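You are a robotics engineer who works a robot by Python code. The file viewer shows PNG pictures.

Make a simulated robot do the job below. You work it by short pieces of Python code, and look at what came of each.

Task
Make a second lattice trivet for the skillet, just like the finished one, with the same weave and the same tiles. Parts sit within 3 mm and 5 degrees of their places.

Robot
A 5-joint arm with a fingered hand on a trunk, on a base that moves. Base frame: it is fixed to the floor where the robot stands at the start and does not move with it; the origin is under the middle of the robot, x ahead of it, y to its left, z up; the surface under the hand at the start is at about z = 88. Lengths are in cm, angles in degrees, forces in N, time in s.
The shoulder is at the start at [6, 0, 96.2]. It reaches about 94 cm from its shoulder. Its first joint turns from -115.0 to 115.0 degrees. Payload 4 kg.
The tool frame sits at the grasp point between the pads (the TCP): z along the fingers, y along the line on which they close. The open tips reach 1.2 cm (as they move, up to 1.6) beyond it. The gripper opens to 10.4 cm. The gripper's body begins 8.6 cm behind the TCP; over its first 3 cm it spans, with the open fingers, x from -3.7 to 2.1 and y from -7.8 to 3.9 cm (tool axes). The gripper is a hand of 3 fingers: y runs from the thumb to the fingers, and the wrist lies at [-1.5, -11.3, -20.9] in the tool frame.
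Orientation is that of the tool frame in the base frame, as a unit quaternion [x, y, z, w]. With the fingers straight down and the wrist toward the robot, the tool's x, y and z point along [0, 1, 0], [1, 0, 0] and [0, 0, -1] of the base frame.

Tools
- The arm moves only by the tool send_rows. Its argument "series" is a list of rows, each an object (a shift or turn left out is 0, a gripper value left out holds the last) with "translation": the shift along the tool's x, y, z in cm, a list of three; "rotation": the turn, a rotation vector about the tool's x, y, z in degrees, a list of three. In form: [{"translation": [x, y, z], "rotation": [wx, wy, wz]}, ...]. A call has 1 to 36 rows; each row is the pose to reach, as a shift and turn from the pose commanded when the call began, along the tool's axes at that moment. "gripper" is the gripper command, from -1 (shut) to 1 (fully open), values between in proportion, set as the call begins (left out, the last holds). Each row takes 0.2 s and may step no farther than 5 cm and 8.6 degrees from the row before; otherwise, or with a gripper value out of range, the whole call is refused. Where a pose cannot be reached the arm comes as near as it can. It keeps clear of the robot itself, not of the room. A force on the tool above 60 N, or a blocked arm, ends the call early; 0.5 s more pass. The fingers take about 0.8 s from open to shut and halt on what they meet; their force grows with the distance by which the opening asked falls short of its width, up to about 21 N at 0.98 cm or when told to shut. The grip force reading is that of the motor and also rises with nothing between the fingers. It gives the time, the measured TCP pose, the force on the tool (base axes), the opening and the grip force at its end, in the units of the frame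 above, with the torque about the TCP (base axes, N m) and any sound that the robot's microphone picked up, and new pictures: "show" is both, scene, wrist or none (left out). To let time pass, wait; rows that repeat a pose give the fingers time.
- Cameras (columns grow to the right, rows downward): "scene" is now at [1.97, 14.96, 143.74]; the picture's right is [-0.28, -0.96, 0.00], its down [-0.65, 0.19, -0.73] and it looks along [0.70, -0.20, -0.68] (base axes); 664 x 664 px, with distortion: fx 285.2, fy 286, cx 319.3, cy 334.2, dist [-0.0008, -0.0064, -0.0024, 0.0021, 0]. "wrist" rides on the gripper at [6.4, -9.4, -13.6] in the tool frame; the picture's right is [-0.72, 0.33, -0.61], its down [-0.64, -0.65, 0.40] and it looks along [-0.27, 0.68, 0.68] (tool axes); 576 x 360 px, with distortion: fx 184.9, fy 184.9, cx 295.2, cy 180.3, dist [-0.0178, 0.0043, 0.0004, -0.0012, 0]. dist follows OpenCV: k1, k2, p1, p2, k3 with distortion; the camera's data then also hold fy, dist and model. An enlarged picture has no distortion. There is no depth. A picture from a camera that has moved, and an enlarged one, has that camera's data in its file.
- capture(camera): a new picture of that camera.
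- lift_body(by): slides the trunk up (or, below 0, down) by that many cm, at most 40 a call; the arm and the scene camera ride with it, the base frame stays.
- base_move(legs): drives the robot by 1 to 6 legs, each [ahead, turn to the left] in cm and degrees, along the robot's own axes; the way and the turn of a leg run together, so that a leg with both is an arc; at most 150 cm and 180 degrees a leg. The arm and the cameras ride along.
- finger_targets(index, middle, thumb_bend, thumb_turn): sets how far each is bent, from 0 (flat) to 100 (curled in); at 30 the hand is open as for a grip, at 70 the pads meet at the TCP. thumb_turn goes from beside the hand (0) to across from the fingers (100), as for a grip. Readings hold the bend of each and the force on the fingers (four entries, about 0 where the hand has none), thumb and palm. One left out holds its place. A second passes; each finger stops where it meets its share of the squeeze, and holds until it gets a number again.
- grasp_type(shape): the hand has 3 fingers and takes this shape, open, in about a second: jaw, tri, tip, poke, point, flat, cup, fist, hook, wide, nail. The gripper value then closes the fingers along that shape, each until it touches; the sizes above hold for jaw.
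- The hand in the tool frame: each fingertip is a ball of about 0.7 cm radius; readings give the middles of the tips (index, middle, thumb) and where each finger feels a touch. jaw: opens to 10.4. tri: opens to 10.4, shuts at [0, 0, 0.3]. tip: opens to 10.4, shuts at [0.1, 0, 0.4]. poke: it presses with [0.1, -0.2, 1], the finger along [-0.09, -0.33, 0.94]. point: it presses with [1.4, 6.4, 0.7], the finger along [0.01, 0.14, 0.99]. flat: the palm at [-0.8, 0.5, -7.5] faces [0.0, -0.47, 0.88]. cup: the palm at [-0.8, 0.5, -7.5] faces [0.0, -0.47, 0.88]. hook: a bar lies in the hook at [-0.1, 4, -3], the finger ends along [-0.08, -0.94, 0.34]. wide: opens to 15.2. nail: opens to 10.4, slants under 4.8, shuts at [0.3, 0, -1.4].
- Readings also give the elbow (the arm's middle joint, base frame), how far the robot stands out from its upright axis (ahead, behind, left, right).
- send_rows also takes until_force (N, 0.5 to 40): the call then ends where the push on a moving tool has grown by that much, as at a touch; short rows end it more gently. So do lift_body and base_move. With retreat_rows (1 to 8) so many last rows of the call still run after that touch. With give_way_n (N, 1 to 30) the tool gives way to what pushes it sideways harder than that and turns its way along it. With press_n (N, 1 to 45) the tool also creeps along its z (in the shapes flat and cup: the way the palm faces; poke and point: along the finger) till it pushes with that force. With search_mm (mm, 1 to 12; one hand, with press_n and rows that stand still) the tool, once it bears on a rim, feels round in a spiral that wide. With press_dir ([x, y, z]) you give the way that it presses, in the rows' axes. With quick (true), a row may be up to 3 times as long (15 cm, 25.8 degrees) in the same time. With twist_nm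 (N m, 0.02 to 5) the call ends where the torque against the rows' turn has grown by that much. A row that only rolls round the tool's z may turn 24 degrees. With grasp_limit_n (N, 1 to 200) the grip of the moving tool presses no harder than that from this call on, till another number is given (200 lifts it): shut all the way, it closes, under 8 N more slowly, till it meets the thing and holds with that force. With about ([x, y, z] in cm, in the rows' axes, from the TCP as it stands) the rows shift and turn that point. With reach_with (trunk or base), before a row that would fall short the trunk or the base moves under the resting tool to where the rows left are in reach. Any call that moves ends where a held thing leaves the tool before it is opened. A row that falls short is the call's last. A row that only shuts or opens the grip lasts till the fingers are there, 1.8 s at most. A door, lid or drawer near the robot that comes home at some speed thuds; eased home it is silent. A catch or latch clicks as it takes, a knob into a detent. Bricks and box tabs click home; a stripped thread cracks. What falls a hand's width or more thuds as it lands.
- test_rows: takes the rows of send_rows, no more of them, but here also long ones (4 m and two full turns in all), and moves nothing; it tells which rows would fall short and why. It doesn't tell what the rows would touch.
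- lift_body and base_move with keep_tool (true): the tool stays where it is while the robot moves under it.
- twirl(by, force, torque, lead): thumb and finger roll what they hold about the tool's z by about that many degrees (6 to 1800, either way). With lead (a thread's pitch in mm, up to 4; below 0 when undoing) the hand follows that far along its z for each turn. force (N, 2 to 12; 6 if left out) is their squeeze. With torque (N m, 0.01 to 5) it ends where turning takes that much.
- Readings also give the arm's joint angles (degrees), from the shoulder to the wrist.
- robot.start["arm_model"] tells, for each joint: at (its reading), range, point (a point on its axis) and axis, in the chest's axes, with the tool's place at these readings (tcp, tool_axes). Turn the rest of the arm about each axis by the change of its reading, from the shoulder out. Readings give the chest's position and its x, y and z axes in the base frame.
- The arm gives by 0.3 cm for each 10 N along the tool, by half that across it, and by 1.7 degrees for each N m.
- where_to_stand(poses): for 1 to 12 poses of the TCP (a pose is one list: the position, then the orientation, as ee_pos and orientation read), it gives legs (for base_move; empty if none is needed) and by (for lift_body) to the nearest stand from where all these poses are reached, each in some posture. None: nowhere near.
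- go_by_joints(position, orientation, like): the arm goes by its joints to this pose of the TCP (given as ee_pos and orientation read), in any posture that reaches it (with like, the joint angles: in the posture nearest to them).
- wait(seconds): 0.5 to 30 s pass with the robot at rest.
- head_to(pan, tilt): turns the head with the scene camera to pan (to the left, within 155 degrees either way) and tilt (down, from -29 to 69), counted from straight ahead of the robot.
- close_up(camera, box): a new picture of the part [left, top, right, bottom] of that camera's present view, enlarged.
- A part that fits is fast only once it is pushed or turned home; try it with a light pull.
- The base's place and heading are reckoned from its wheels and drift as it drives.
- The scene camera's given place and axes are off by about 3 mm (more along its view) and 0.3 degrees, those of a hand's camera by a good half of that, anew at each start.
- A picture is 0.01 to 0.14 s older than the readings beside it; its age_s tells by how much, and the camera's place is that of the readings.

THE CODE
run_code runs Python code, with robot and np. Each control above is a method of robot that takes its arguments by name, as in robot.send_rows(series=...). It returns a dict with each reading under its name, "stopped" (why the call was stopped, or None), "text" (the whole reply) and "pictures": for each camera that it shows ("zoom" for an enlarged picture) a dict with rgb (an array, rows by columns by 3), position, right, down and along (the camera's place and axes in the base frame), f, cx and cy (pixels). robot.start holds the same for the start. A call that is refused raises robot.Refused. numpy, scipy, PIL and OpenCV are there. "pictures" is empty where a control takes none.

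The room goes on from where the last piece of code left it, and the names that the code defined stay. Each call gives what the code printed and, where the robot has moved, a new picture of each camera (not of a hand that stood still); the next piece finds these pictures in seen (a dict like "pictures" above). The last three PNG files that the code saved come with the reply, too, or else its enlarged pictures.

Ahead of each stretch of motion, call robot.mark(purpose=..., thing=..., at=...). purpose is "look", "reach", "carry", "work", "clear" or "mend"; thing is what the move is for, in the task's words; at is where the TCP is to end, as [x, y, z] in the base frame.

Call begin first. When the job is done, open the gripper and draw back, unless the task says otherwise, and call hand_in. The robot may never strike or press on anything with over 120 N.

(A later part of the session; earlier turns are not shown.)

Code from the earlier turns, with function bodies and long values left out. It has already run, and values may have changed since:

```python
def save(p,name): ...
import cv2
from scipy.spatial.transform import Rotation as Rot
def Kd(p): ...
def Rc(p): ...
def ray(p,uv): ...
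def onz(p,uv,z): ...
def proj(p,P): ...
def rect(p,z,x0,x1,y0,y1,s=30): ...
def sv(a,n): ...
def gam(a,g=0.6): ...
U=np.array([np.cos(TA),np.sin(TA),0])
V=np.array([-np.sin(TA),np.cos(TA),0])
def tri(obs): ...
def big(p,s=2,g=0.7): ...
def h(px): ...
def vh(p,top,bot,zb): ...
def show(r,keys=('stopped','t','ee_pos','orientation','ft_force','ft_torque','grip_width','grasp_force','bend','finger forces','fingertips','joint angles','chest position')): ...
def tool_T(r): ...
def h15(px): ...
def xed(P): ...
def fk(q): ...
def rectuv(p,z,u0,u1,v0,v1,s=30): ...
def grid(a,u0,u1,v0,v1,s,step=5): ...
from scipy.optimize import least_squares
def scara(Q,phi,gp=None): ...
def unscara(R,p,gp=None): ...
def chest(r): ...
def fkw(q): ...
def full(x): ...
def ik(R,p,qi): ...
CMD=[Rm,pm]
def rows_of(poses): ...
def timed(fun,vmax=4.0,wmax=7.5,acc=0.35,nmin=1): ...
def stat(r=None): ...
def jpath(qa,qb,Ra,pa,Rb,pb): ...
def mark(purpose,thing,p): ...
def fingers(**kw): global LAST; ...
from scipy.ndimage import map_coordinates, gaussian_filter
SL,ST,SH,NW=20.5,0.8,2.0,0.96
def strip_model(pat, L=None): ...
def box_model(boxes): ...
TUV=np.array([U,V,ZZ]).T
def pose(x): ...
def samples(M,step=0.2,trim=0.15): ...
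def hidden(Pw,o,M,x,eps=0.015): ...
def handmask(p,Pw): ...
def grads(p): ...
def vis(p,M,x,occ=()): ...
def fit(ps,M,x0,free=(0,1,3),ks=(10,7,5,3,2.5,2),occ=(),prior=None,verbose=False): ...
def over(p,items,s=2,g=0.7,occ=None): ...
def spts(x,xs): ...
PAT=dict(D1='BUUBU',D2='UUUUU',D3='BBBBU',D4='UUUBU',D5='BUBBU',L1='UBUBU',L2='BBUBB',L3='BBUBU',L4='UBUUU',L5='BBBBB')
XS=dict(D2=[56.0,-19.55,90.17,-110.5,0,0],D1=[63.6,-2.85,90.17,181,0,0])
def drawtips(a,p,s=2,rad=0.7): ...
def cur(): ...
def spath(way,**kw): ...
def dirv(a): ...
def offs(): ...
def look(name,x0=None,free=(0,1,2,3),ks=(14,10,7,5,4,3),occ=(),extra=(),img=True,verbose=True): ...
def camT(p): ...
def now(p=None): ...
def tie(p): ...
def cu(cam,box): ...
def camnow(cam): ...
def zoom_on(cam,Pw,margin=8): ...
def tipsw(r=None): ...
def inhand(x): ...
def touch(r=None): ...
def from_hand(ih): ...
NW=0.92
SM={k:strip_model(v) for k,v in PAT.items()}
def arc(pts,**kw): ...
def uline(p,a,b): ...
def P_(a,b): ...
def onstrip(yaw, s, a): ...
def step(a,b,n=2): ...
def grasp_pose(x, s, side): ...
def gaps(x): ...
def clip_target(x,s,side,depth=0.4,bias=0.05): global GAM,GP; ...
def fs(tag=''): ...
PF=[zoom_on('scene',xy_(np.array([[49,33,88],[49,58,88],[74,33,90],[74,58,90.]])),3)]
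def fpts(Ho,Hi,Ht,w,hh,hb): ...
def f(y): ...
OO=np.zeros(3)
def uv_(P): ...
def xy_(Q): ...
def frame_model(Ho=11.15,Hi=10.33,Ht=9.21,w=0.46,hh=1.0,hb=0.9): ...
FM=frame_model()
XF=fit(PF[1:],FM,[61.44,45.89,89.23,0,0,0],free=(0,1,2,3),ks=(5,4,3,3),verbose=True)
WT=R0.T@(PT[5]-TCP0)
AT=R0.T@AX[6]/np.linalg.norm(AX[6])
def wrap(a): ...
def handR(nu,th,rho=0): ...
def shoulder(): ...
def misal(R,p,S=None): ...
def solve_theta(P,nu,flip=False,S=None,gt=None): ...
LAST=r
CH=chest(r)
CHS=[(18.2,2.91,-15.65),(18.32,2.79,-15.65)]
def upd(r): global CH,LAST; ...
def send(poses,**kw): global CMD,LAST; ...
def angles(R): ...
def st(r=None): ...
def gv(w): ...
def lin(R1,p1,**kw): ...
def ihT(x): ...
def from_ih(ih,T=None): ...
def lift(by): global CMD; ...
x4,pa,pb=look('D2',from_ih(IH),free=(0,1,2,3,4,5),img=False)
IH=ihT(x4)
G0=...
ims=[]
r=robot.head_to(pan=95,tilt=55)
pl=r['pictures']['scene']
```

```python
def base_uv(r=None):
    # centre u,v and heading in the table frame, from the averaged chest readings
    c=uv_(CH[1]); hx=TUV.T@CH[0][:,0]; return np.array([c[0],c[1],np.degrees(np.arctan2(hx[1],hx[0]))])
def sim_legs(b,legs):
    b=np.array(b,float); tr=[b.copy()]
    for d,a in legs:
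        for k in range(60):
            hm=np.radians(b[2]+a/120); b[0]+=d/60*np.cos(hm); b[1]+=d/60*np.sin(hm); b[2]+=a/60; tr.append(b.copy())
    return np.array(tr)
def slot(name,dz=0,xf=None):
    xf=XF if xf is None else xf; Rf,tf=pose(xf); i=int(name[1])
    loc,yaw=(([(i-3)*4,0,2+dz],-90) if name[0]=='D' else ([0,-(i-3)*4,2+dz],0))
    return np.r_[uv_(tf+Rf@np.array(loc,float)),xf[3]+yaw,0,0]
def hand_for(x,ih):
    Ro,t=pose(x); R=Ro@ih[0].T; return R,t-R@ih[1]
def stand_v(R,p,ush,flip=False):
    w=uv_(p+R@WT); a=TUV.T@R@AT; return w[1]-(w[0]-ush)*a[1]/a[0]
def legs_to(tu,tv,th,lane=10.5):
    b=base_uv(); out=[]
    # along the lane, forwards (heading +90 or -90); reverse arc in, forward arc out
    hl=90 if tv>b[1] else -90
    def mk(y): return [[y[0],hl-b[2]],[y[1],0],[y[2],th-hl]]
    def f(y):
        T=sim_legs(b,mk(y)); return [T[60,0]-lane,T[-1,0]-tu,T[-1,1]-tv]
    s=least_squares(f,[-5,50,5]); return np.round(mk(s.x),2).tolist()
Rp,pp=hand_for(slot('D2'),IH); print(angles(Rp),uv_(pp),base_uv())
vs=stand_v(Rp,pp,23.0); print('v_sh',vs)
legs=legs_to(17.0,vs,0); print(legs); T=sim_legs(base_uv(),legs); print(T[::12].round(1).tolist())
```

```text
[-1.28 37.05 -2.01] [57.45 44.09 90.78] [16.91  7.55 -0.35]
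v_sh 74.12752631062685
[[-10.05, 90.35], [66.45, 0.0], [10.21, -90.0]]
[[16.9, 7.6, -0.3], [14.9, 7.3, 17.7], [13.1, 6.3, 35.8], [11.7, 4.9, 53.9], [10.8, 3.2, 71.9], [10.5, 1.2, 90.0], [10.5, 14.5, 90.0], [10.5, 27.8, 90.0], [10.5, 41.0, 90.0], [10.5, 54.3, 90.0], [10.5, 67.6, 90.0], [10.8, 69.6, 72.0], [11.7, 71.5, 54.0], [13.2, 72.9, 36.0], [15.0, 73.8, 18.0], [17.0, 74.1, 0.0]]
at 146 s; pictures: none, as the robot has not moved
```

```python
def drive(legs):
    global CMD,CHS
    # keep the commanded pose as an offset from the measured one
    Rm,pm=tool_T(LAST); Rr,pr=CH[0].T@CMD[0],CH[0].T@(CMD[1]-CH[1])
    r=robot.base_move(legs=legs); CHS=[]; upd(r)
    CMD=[CH[0]@Rr,CH[0]@pr+CH[1]]
    print('drive',r['stopped'],r['t'],r['robot x, y, heading'],base_uv(),r.get('sound','')); return r
mark('carry','dark strip',xy_([57.4,44.1,91]))
r=drive(legs); st()
r=robot.head_to(pan=-42,tilt=52); upd(r)
ps=r['pictures']['scene']; sv(over(ps,[(FM,XF)]+[(SM[n],XS[n]) for n in('L4','L3','D3')]),'a.png')
```

```text
drive None 157.3 [35.29, 66.91, -16.8] [16.67 73.91 -1.47] 
t 157.3 pinch [52.38 44.69 96.55] [-2.09 38.42 -0.03] cmd [52.54 44.61 96.38] [-1.99 38.3  -0.  ] F [ 0.57  0.57 -1.2 ] q [ 40.1  39.8 145.2 -56.3 -52.7] chest z 126.07
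   w 0.48 gf 9.5 bend [68.0, 100.0, 68.0, 100.0] ff [8.1, 0.0, 0.1, 0.0, 8.1, 0.0] tips [[0.12, 0.73, 0.46], [-0.9, -0.2, -5.95], [0.06, -0.9, 0.15]] touch [[0.11, 0.4, 0.39], None, [0.05, -0.41, 0.26]]
at 160 s; pictures: scene, wrist, a.png
```

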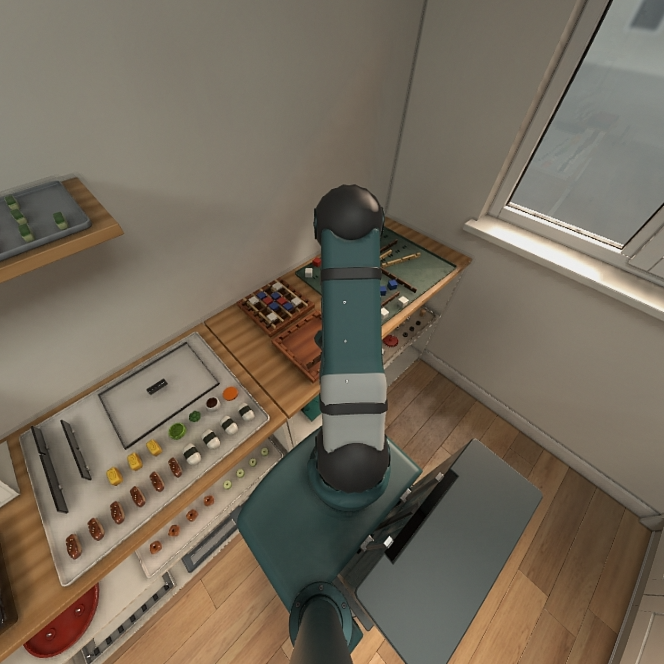

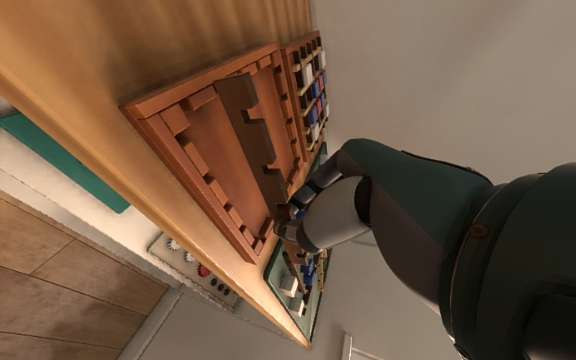

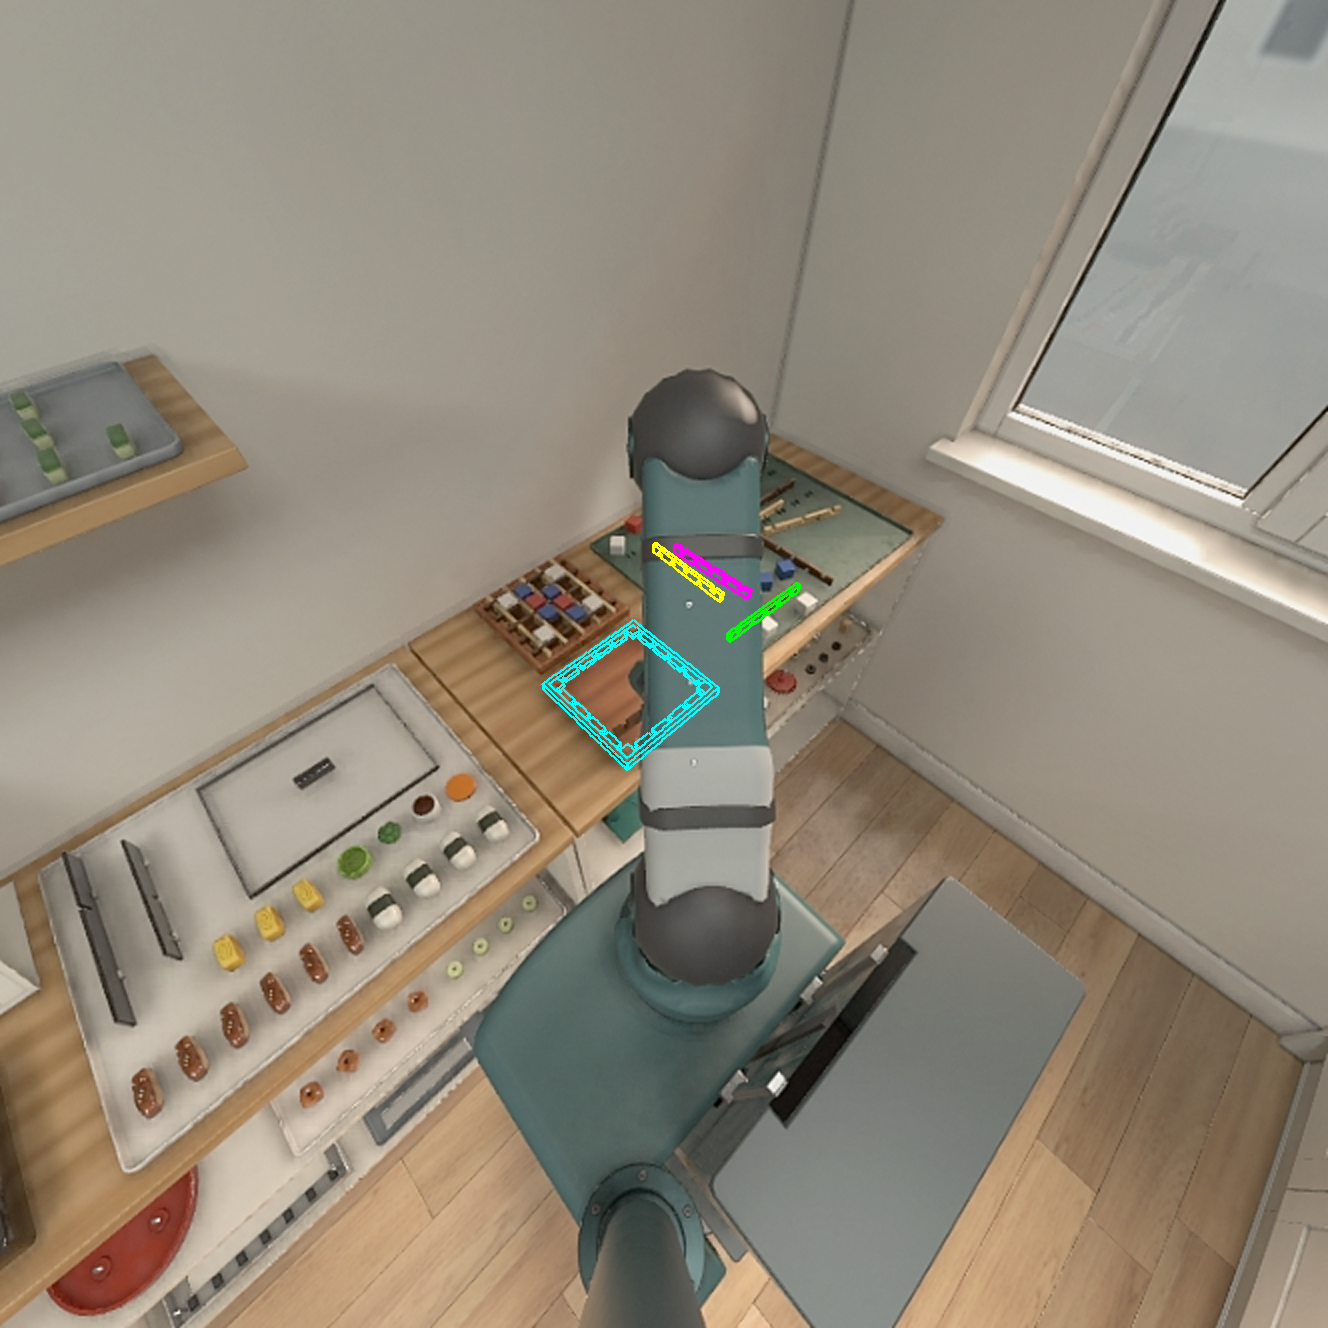

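```python
def wz(Pw,bw=176,bh=110,minpts=12):
    q=camnow('wrist'); uv=proj(q,Pw); ok=(uv[:,0]>2)&(uv[:,0]<574)&(uv[:,1]>2)&(uv[:,1]<358)&((Pw-q['position'])@q['along']>1)&~handmask(q,Pw); uv=uv[ok]; out=[]
    while len(uv)>=minpts and len(out)<7:
        # cover the topmost remaining points first
        y0=max(0,min(360-bh,uv[:,1].min()-7)); m=uv[:,1]<y0+bh-4; x0=max(0,min(576-bw,uv[m,0].min()-7))
        if uv[m,0].max()-x0<bw-8: x0=max(0,min(576-bw,(uv[m,0].min()+uv[m,0].max()-bw)/2))
        ins=m&(uv[:,0]<x0+bw-4)
        if not ins.any(): break
        out.append(cu('wrist',[x0,y0,x0+bw,y0+bh])); uv=uv[~ins]
    return out
def mpts(M,x):
    P,_=samples(M,0.5); R,t=pose(x); return P@R.T+t
def sheet(ps,items,name='a.png',s=1.15,g=0.7):
    ims=[cv2.resize(over(p,items,2,g),None,fx=s/2,fy=s/2,interpolation=cv2.INTER_AREA) for p in ps]
    if len(ims)%2: ims.append(ims[0]*0)
    sv(np.vstack([np.hstack(ims[i:i+2]) for i in range(0,len(ims),2)]),name)
xh,pa,pb=look('D2',from_ih(IH),free=(0,1,2,3,4,5),img=False); print('before',from_ih(IH)); IH=ihT(xh)
pz=wz(mpts(FM,XF)); print(len(pz))
xf=fit(pz,FM,XF,free=(0,1,3),ks=(20,14,10),occ=[(SM['D2'],xh)]); xf=fit(pz,FM,xf,free=(0,1,2,3),ks=(10,7,5,4,3),occ=[(SM['D2'],xh)],verbose=True)
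xf6=fit(pz,FM,xf,free=(0,1,2,3,4,5),ks=(5,4,3),occ=[(SM['D2'],xh)],verbose=True)
sheet(pz,[(FM,xf6),(SM['D2'],xh)])
```

```text
fit [ 52.7   46.63  97.12 -93.42  -1.86  -4.03] n 318 rms 0.72
before [ 52.56  46.62  97.1  -90.7   -1.21  -2.04]
5
fit [62.02 45.35 89.03 -0.27  0.    0.  ] n 1827 rms 1.10
fit [62.04 45.34 89.01 -0.29 -0.07 -0.17] n 1826 rms 1.07
at 160 s; pictures: a.png
```

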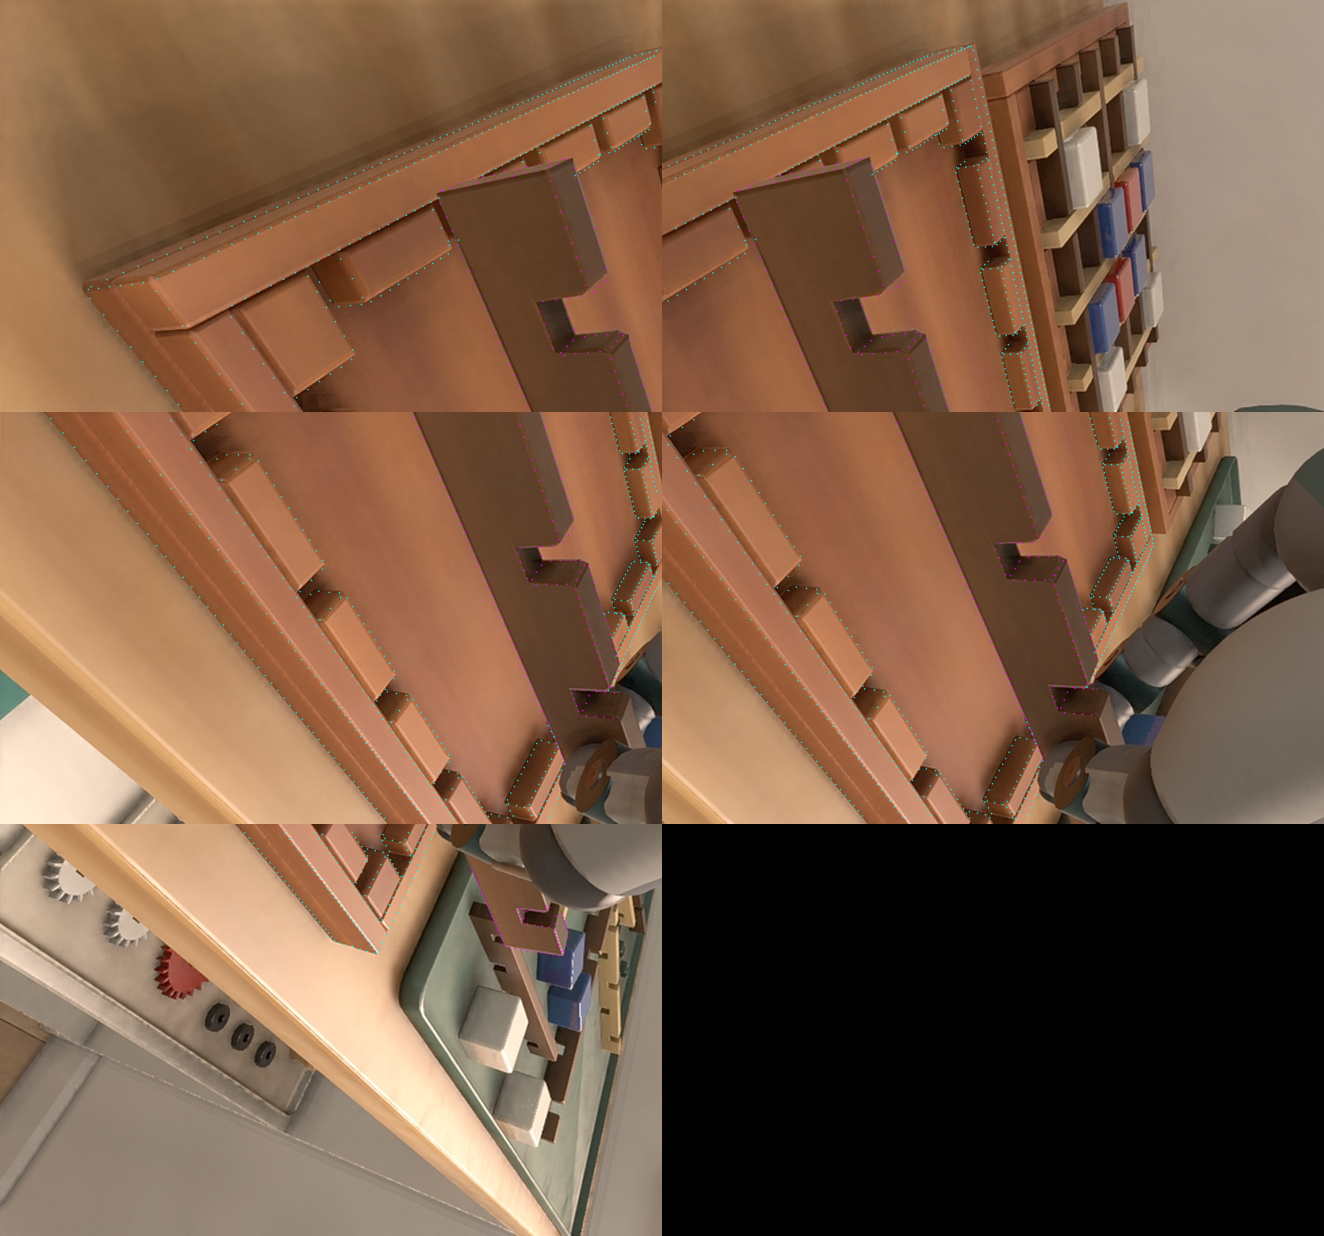

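```python
XF=np.array([61.41,45.87,89.0,0,0,0])
def reloc(xm,xn):
    # redefine the table frame so that the measured pose xm reads as xn (u, v, yaw)
    global U,V,TUV,OO
    t=xy_(np.array([xm[0],xm[1],0.])); Rz=Rot.from_euler('z',xm[3]-xn[3],degrees=True).as_matrix()
    TUV=Rz@TUV; U,V=TUV[:,0].copy(),TUV[:,1].copy(); OO=t-xn[0]*U-xn[1]*V; OO[2]=0
reloc(xf6,XF); print(base_uv(),uv_(shoulder()),from_ih(IH))
def place_pose(xt,ih,flip=False,wr=2.5,wp=1.0,S=None,quiet=False):
    Ro,t=pose(xt); c=np.array([0,0,-1.5])
    def hp(y):
        R2=Ro@Rot.from_euler('YX',y,degrees=True).as_matrix(); t2=t+Ro@c-R2@c; R=R2@ih[0].T; return R,t2-R@ih[1]
    s=least_squares(lambda y:[30*wrap(misal(*hp(y),S)-180*flip),y[0]/wp,y[1]/wr],[0,0])
    if not quiet: print('misfit %.2f -> pitch, roll'%wrap(misal(*hp([0,0]),S)-180*flip),s.x)
    return hp(s.x)
Rp,pp=place_pose(slot('D2',1.7),IH); print(angles(Rp),ik(Rp,pp,LAST['joint angles']))
```

```text
[15.87 74.22 -1.19] [ 21.87  74.09 126.08] [ 52.06  47.11  97.12 -93.13  -1.86  -4.03]
misfit 5.14 -> pitch, roll [-0.95 -4.74]
[ 1.41 37.37  0.68] (array([ 36.6 ,  49.14,   0.  , 132.83,   0.  , -52.04, -52.32]), np.float64(8.548021519416703e-05))
at 160 s; pictures: none, as the robot has not moved
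```

```python
def goto(R1,p1,arch=0,**kw):
    qa,_=ik(*CMD,LAST['joint angles']); qb,e=ik(R1,p1,qa)
    if e>0.05: print('IK error',e,qb)
    f=jpath(qa,qb,*CMD,R1,p1)
    g=lambda s:(lambda T:(T[0],T[1]+np.array([0,0,arch*np.sin(np.pi*s)])))(f(s))
    return timed(g,**kw)
def rel(xh,xf,name):
    # the strip's ends relative to its slot: along, across, height of the bottom over the floor
    Rs,ts=pose(slot(name,0,xf)); Ro,t=pose(xh); out=[]
    for s_ in(-9.8,0,9.8): out.append(Rs.T@(t+Ro@np.array([s_,0,-2])-ts)-np.array([s_,0,-2]))
    print('bottom edge vs slot (along, across, up): start',out[0].round(2),'mid',out[1].round(2),'end',out[2].round(2),'roll %.1f'%xh[5]); return np.array(out)
PLACED={}
def measure(name,xf0=None,img=True,fr=(0,1,2,3)):
    global IH
    xf0=XF if xf0 is None else xf0
    xh,pa,pb=look(name,from_ih(IH),free=(0,1,2,3,4,5),img=False,occ=[(FM,xf0)]); IH=ihT(xh)
    pz=wz(mpts(FM,xf0)); occ=[(SM[name],xh)]+[(SM[n],slot(n,0,xf0)) for n in PLACED]
    xf=fit(pz,FM,xf0,free=fr,ks=(10,7,5,4,3),occ=occ,verbose=True)
    if img: sheet(pz+[pa,pb],[(FM,xf),(SM[name],xh)])
    return xh,xf,rel(xh,xf,name)
r=send(goto(Rp,pp,arch=0.8,vmax=2.5)); st()
xh,xf,d=measure('D2')
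```

```text
t 161.5 pinch [57.18 43.85 91.93] [ 1.09 37.4   0.5 ] cmd [57.49 43.89 91.93] [ 1.41 37.37  0.68] F [-0.49  0.28  0.6 ] q [ 36.8  49.  133.1 -52.4 -52.2] chest z 126.07
   w 0.66 gf 10.3 bend [70.0, 100.0, 67.0, 100.0] ff [8.6, 0.0, 0.1, 0.0, 8.7, 0.0] tips [[0.11, 0.61, 0.3], [-0.9, -0.2, -5.95], [0.04, -1.07, 0.16]] touch [[0.05, 0.45, 0.26], None, [0.0, -0.39, 0.28]] 
fit [ 57.55  45.89  92.68 -90.07  -1.08  -4.53] n 314 rms 0.78
fit [61.37 45.97 89.08  0.19  0.    0.  ] n 1052 rms 1.10
bottom edge vs slot (along, across, up): start [0.1  0.06 1.42] mid [0.1  0.02 1.61] end [ 0.1  -0.03  1.79] roll -4.5
at 161 s; pictures: scene, wrist, a.png
```

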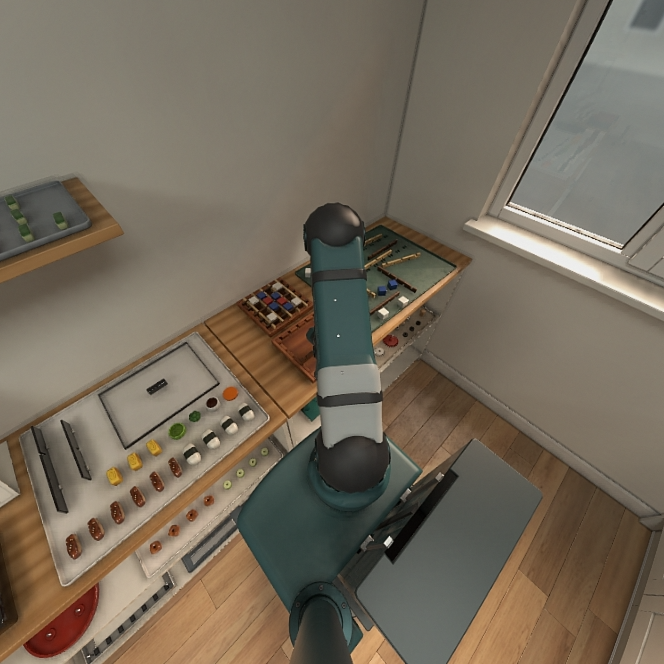

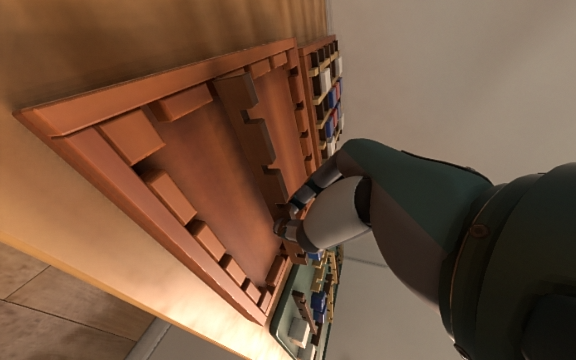

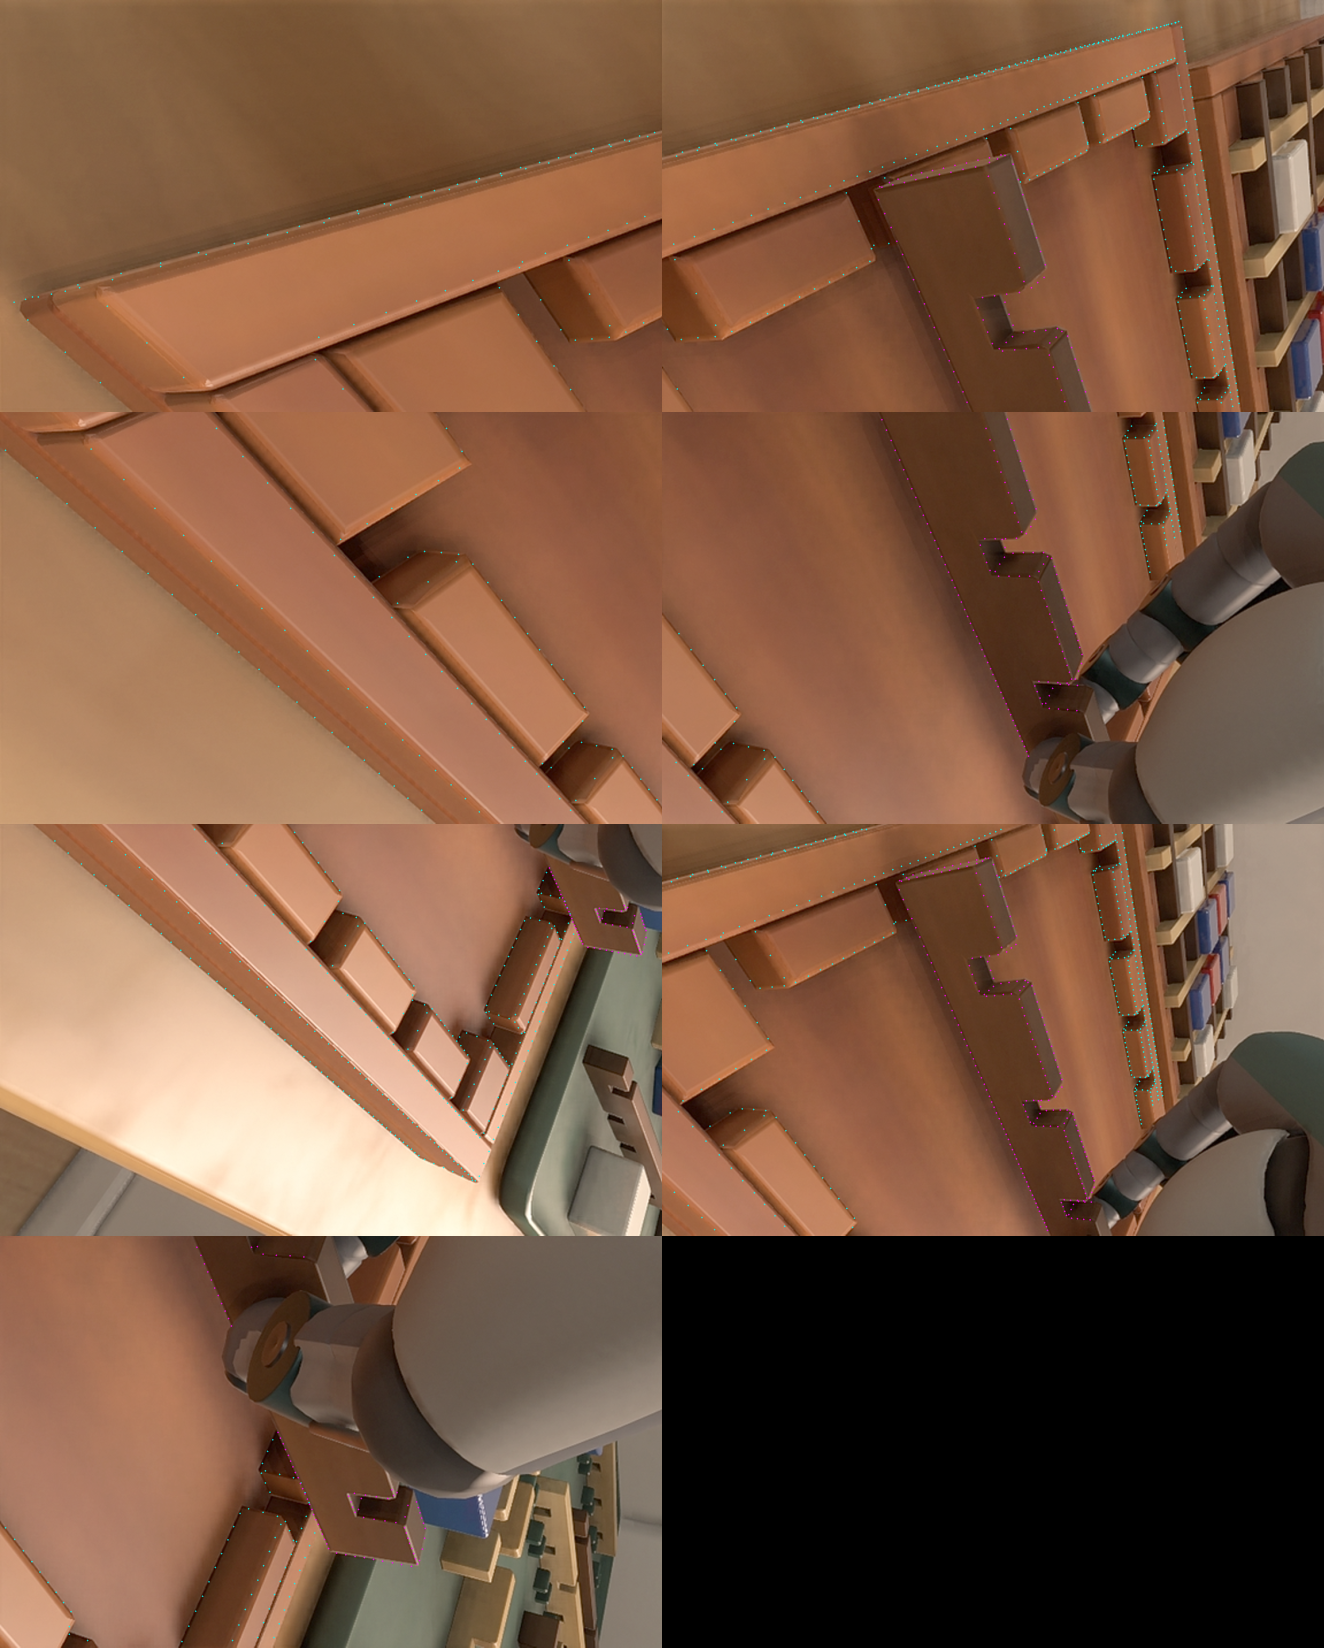

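```python
pz=wz(mpts(FM,xf))
sv(over(pz[1],[(FM,xf),(SM['D2'],xh)]),'a.png')
q=cu('wrist',[170,50,266,110]); sv(big(q,2),'b.png'); q2=cu('wrist',[245,230,341,290]); sv(big(q2,2),'c.png')
```

```text
at 161 s; pictures: a.png, b.png, c.png
```

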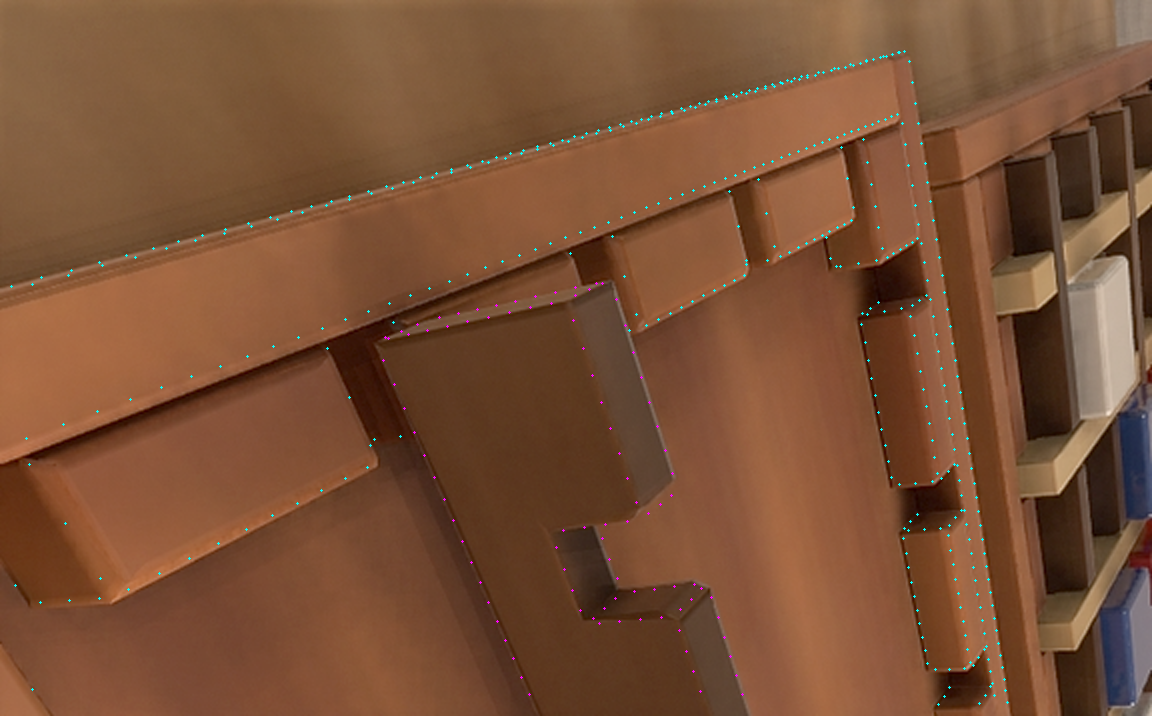

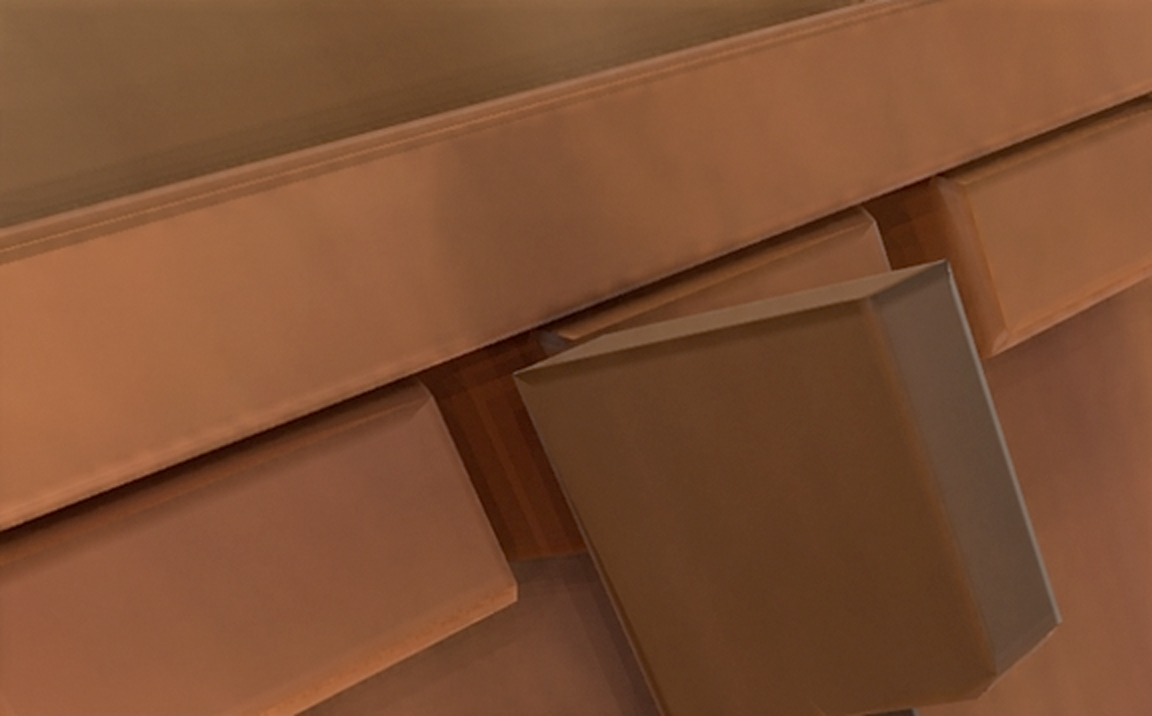

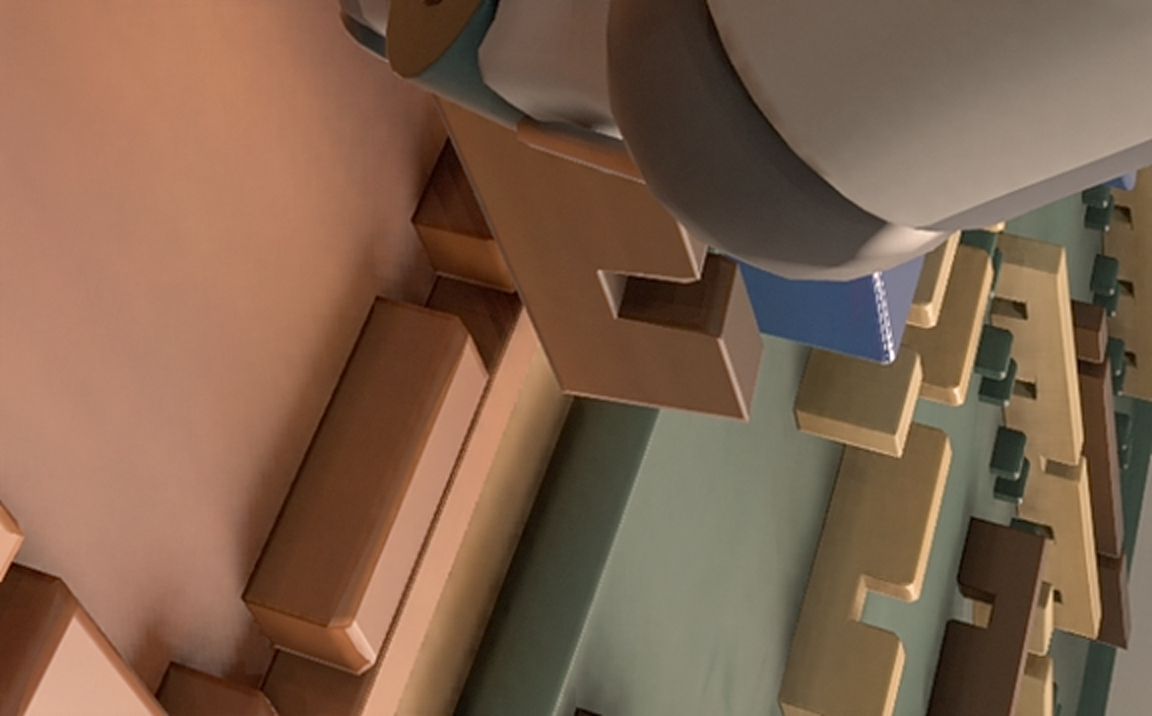

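```python
def pfit(ps,mk,par,x0,free,ks=(6,4,3,3,2.5),occ=(),pri=None):
    par=np.array(par,float); p0=par.copy(); x=np.array(x0,float); free=list(free)
    for k in ks:
        M=mk(*par); E=M['E']; idx=[];tt=[]
        for i,(a,b) in enumerate(E):
            l=np.linalg.norm(b-a); n=max(1,int((l-0.3)/0.15)+1)
            for t_ in (np.linspace(0.15,l-0.15,n) if n>1 else [l/2]): idx.append(i); tt.append(t_/l)
        idx=np.array(idx); tt=np.array(tt)[:,None]
        J=[(mk(*(par+1e-3*np.eye(len(par))[j]))['E']-E)/1e-3 for j in range(len(par))]
        pt=lambda E:E[idx,0]*(1-tt)+E[idx,1]*tt
        P0=pt(E); JP=np.array([pt(j) for j in J]); D=E[idx,1]-E[idx,0]; D/=np.linalg.norm(D,axis=1,keepdims=True)
        R,t=pose(x); Pw=P0@R.T+t; obs=[]
        for p in ps:
            o=np.array(p['position']); ok=~hidden(Pw,o,M,x)&~handmask(p,Pw)
            for M2,x2 in occ: ok&=~hidden(Pw,o,M2,x2)
            a=proj(p,Pw); H,Wd=p['rgb'].shape[:2]; ok&=(a[:,0]>8)&(a[:,0]<Wd-9)&(a[:,1]>8)&(a[:,1]<H-9)
            if not ok.any(): continue
            a=a[ok]; T=proj(p,(P0[ok]+0.1*D[ok])@R.T+t)-a; T/=np.linalg.norm(T,axis=1)[:,None]+1e-9; N=np.c_[-T[:,1],T[:,0]]
            ds=np.arange(-k,k+.01,0.25); S=a[:,None]+ds[None,:,None]*N[:,None]; G=grads(p)
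            g=np.sqrt(sum((map_coordinates(G[0][c],[S[...,1],S[...,0]],order=1)*N[:,0:1]+map_coordinates(G[1][c],[S[...,1],S[...,0]],order=1)*N[:,1:2])**2 for c in range(3)))
            pk=(g[:,1:-1]>=g[:,:-2])&(g[:,1:-1]>=g[:,2:]); sc=np.where(pk,g[:,1:-1],0)*np.exp(-0.5*(ds[1:-1]/(0.8*k))**2)
            i=sc.argmax(1); gm=g[np.arange(len(g)),i+1]*(sc.max(1)>0); w=np.sqrt(np.clip(gm/8,0,1))*(gm>1.5)
            obs.append((p,ok,N,a+ds[i+1][:,None]*N,w))
        def f(y):
            xx=x.copy(); xx[free]=y[:len(free)]; R,t=pose(xx); P=(P0+np.tensordot(y[len(free):],JP,1))@R.T+t
            return np.concatenate([((proj(p,P[ok])-q)*N).sum(1)*w for p,ok,N,q,w in obs]+[(par+y[len(free):]-p0)*20])
        s=least_squares(f,np.r_[x[free],0*par],loss='soft_l1',f_scale=0.7); x[free]=s.x[:len(free)]; par=par+s.x[len(free):]
    print('pose',x,'par',np.round(par,3).tolist(),'rms %.2f'%np.sqrt(np.mean(s.fun**2))); return x,par
def frame_model2(Ho,Hi,Ht,w,hh,hb,ht,c):
    M=frame_model(Ho,Hi,Ht,w,hh,hb); E=M['E'].copy(); n0=16
    for e in E[n0:]:
        top=np.abs(e[:,2]-hh)<1e-6
        e[top,2]=ht
        if top.all():
            ax=1 if abs(e[0,0]-e[1,0])>1e-6 else 0; a=e[0,ax]
            if abs(abs(a)-Ht)<1e-6: e[:,ax]+=np.sign(a)*c
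            else: e[:,ax]+=np.sign(a-4*np.round(a/4))*c
    B=M['B'].copy(); B[5:,1,2]=ht
    return dict(E=E,B=B,step=0.3)
def strip2(pat):
    def mk(L,T,H,N):
        global ST,SH,NW
        k=(ST,SH,NW); ST,SH,NW=T,H,N; M=strip_model(pat,L); ST,SH,NW=k; return M
    return mk
xa,pf=pfit(pz+[q,q2],frame_model2,[11.15,10.3,9.21,0.46,1.0,0.9,0.97,0.03],xf,(0,1,2,3,4,5),occ=[(SM['D2'],xh)])
xb,ps_=pfit(pz+[q,q2],strip2(PAT['D2']),[20.5,0.8,2.0,0.92],xh,(0,1,2,3,4,5))
xc,pf2=pfit(PF[1:],frame_model2,[11.15,10.3,9.21,0.46,1.0,0.9,0.97,0.03],[61.41,45.87,89.26,0,0,0],(0,1,2,3)) if False else (None,None)
```

```text
pose [61.4  45.91 89.01  0.12  0.08 -0.04] par [11.209, 10.285, 9.203, 0.442, 1.062, 0.742, 0.998, 0.004] rms 0.81
pose [ 57.47  45.96  92.72 -89.84  -0.9   -5.5 ] par [20.362, 0.801, 1.958, 0.932] rms 0.77
at 161 s; pictures: none, as the robot has not moved
```

```python
SL=20.38; SH=1.98
for n in PAT: SM[n]=strip_model(PAT[n],SL)
FM=frame_model2(11.2,10.29,9.2,0.445,1.05,0.76,1.0,0.005); FM['step']=0.2
IH=ihT(xb)
xh,xf,d=measure('D2',xa*[1,1,1,1,0,0],img=False)
xt=slot('D2',0.0,xf); xt[2]-=0.02
Rp,pp=place_pose(xt,IH); print(angles(Rp),angles(CMD[0]),uv_(pp)-uv_(CMD[1]))
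```

```text
fit [ 57.47  45.96  92.74 -89.8   -0.87  -4.78] n 313 rms 0.73
fit [61.39 45.92 89.02  0.14  0.   -0.  ] n 1537 rms 0.89
bottom edge vs slot (along, across, up): start [-0.02 -0.11  1.58] mid [-0.02 -0.1   1.73] end [-0.02 -0.09  1.88] roll -4.8
misfit 4.97 -> pitch, roll [-0.92 -4.6 ]
[ 1.36 37.42  0.5 ] [ 1.41 37.37  0.68] [ 0.05 -0.03 -1.74]
at 161 s; pictures: 366_zoom.png, 367_zoom.png, 368_zoom.png
```

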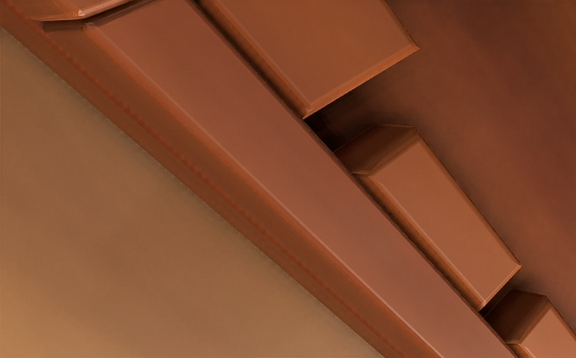

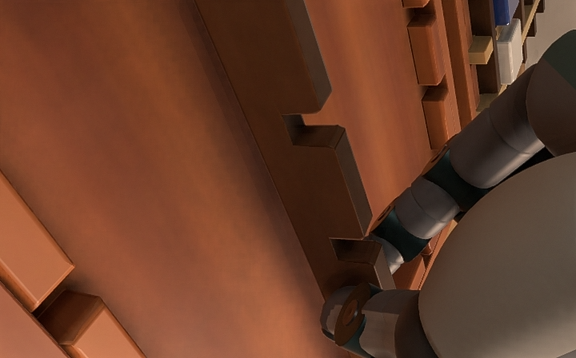

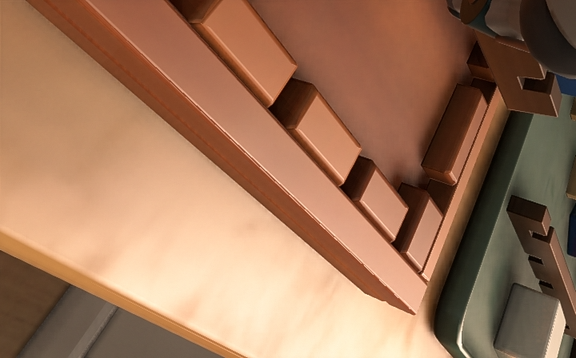

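```python
pe=pp+np.array([0,0,1.3])+0.04*U
rows=[(Rp,pe)]+[(Rp,pe+(pp-pe)*k/4) for k in range(1,5)]+[(Rp,pp-np.array([0,0,0.08]))]
r=send(rows,until_force=3); st()
xh,xf,d=measure('D2',xf)
```

```text
STOPPED stopped in row 6: the force on the tool changed by as much as was asked; the commanded pose now lies on the row's line, as far along as the tool got
t 163.6 pinch [57.25 43.86 90.26] [ 1.09 37.4   0.5 ] cmd [57.25 43.86 90.26] [ 1.09 37.4   0.5 ] F [-0.66  0.13  1.  ] q [ 36.7  52.4 131.4 -54.1 -52.2] chest z 126.07
   w 0.68 gf 9.9 bend [70.0, 100.0, 67.0, 100.0] ff [8.7, 0.0, 0.0, 0.0, 8.6, 0.0] tips [[0.11, 0.61, 0.3], [-0.9, -0.2, -5.95], [0.04, -1.07, 0.16]] touch [[0.12, 0.38, 0.31], None, [0.0, -0.43, 0.25]] 
fit [ 57.25  45.92  91.1  -90.32  -0.2   -4.63] n 293 rms 0.73
fit [61.17 45.88 89.1  -0.28  0.   -0.  ] n 1449 rms 0.94
bottom edge vs slot (along, across, up): start [-0.01 -0.08 -0.03] mid [-0.01 -0.08  0.01] end [-0.01 -0.09  0.04] roll -4.6
at 164 s; pictures: scene, wrist, a.png
```

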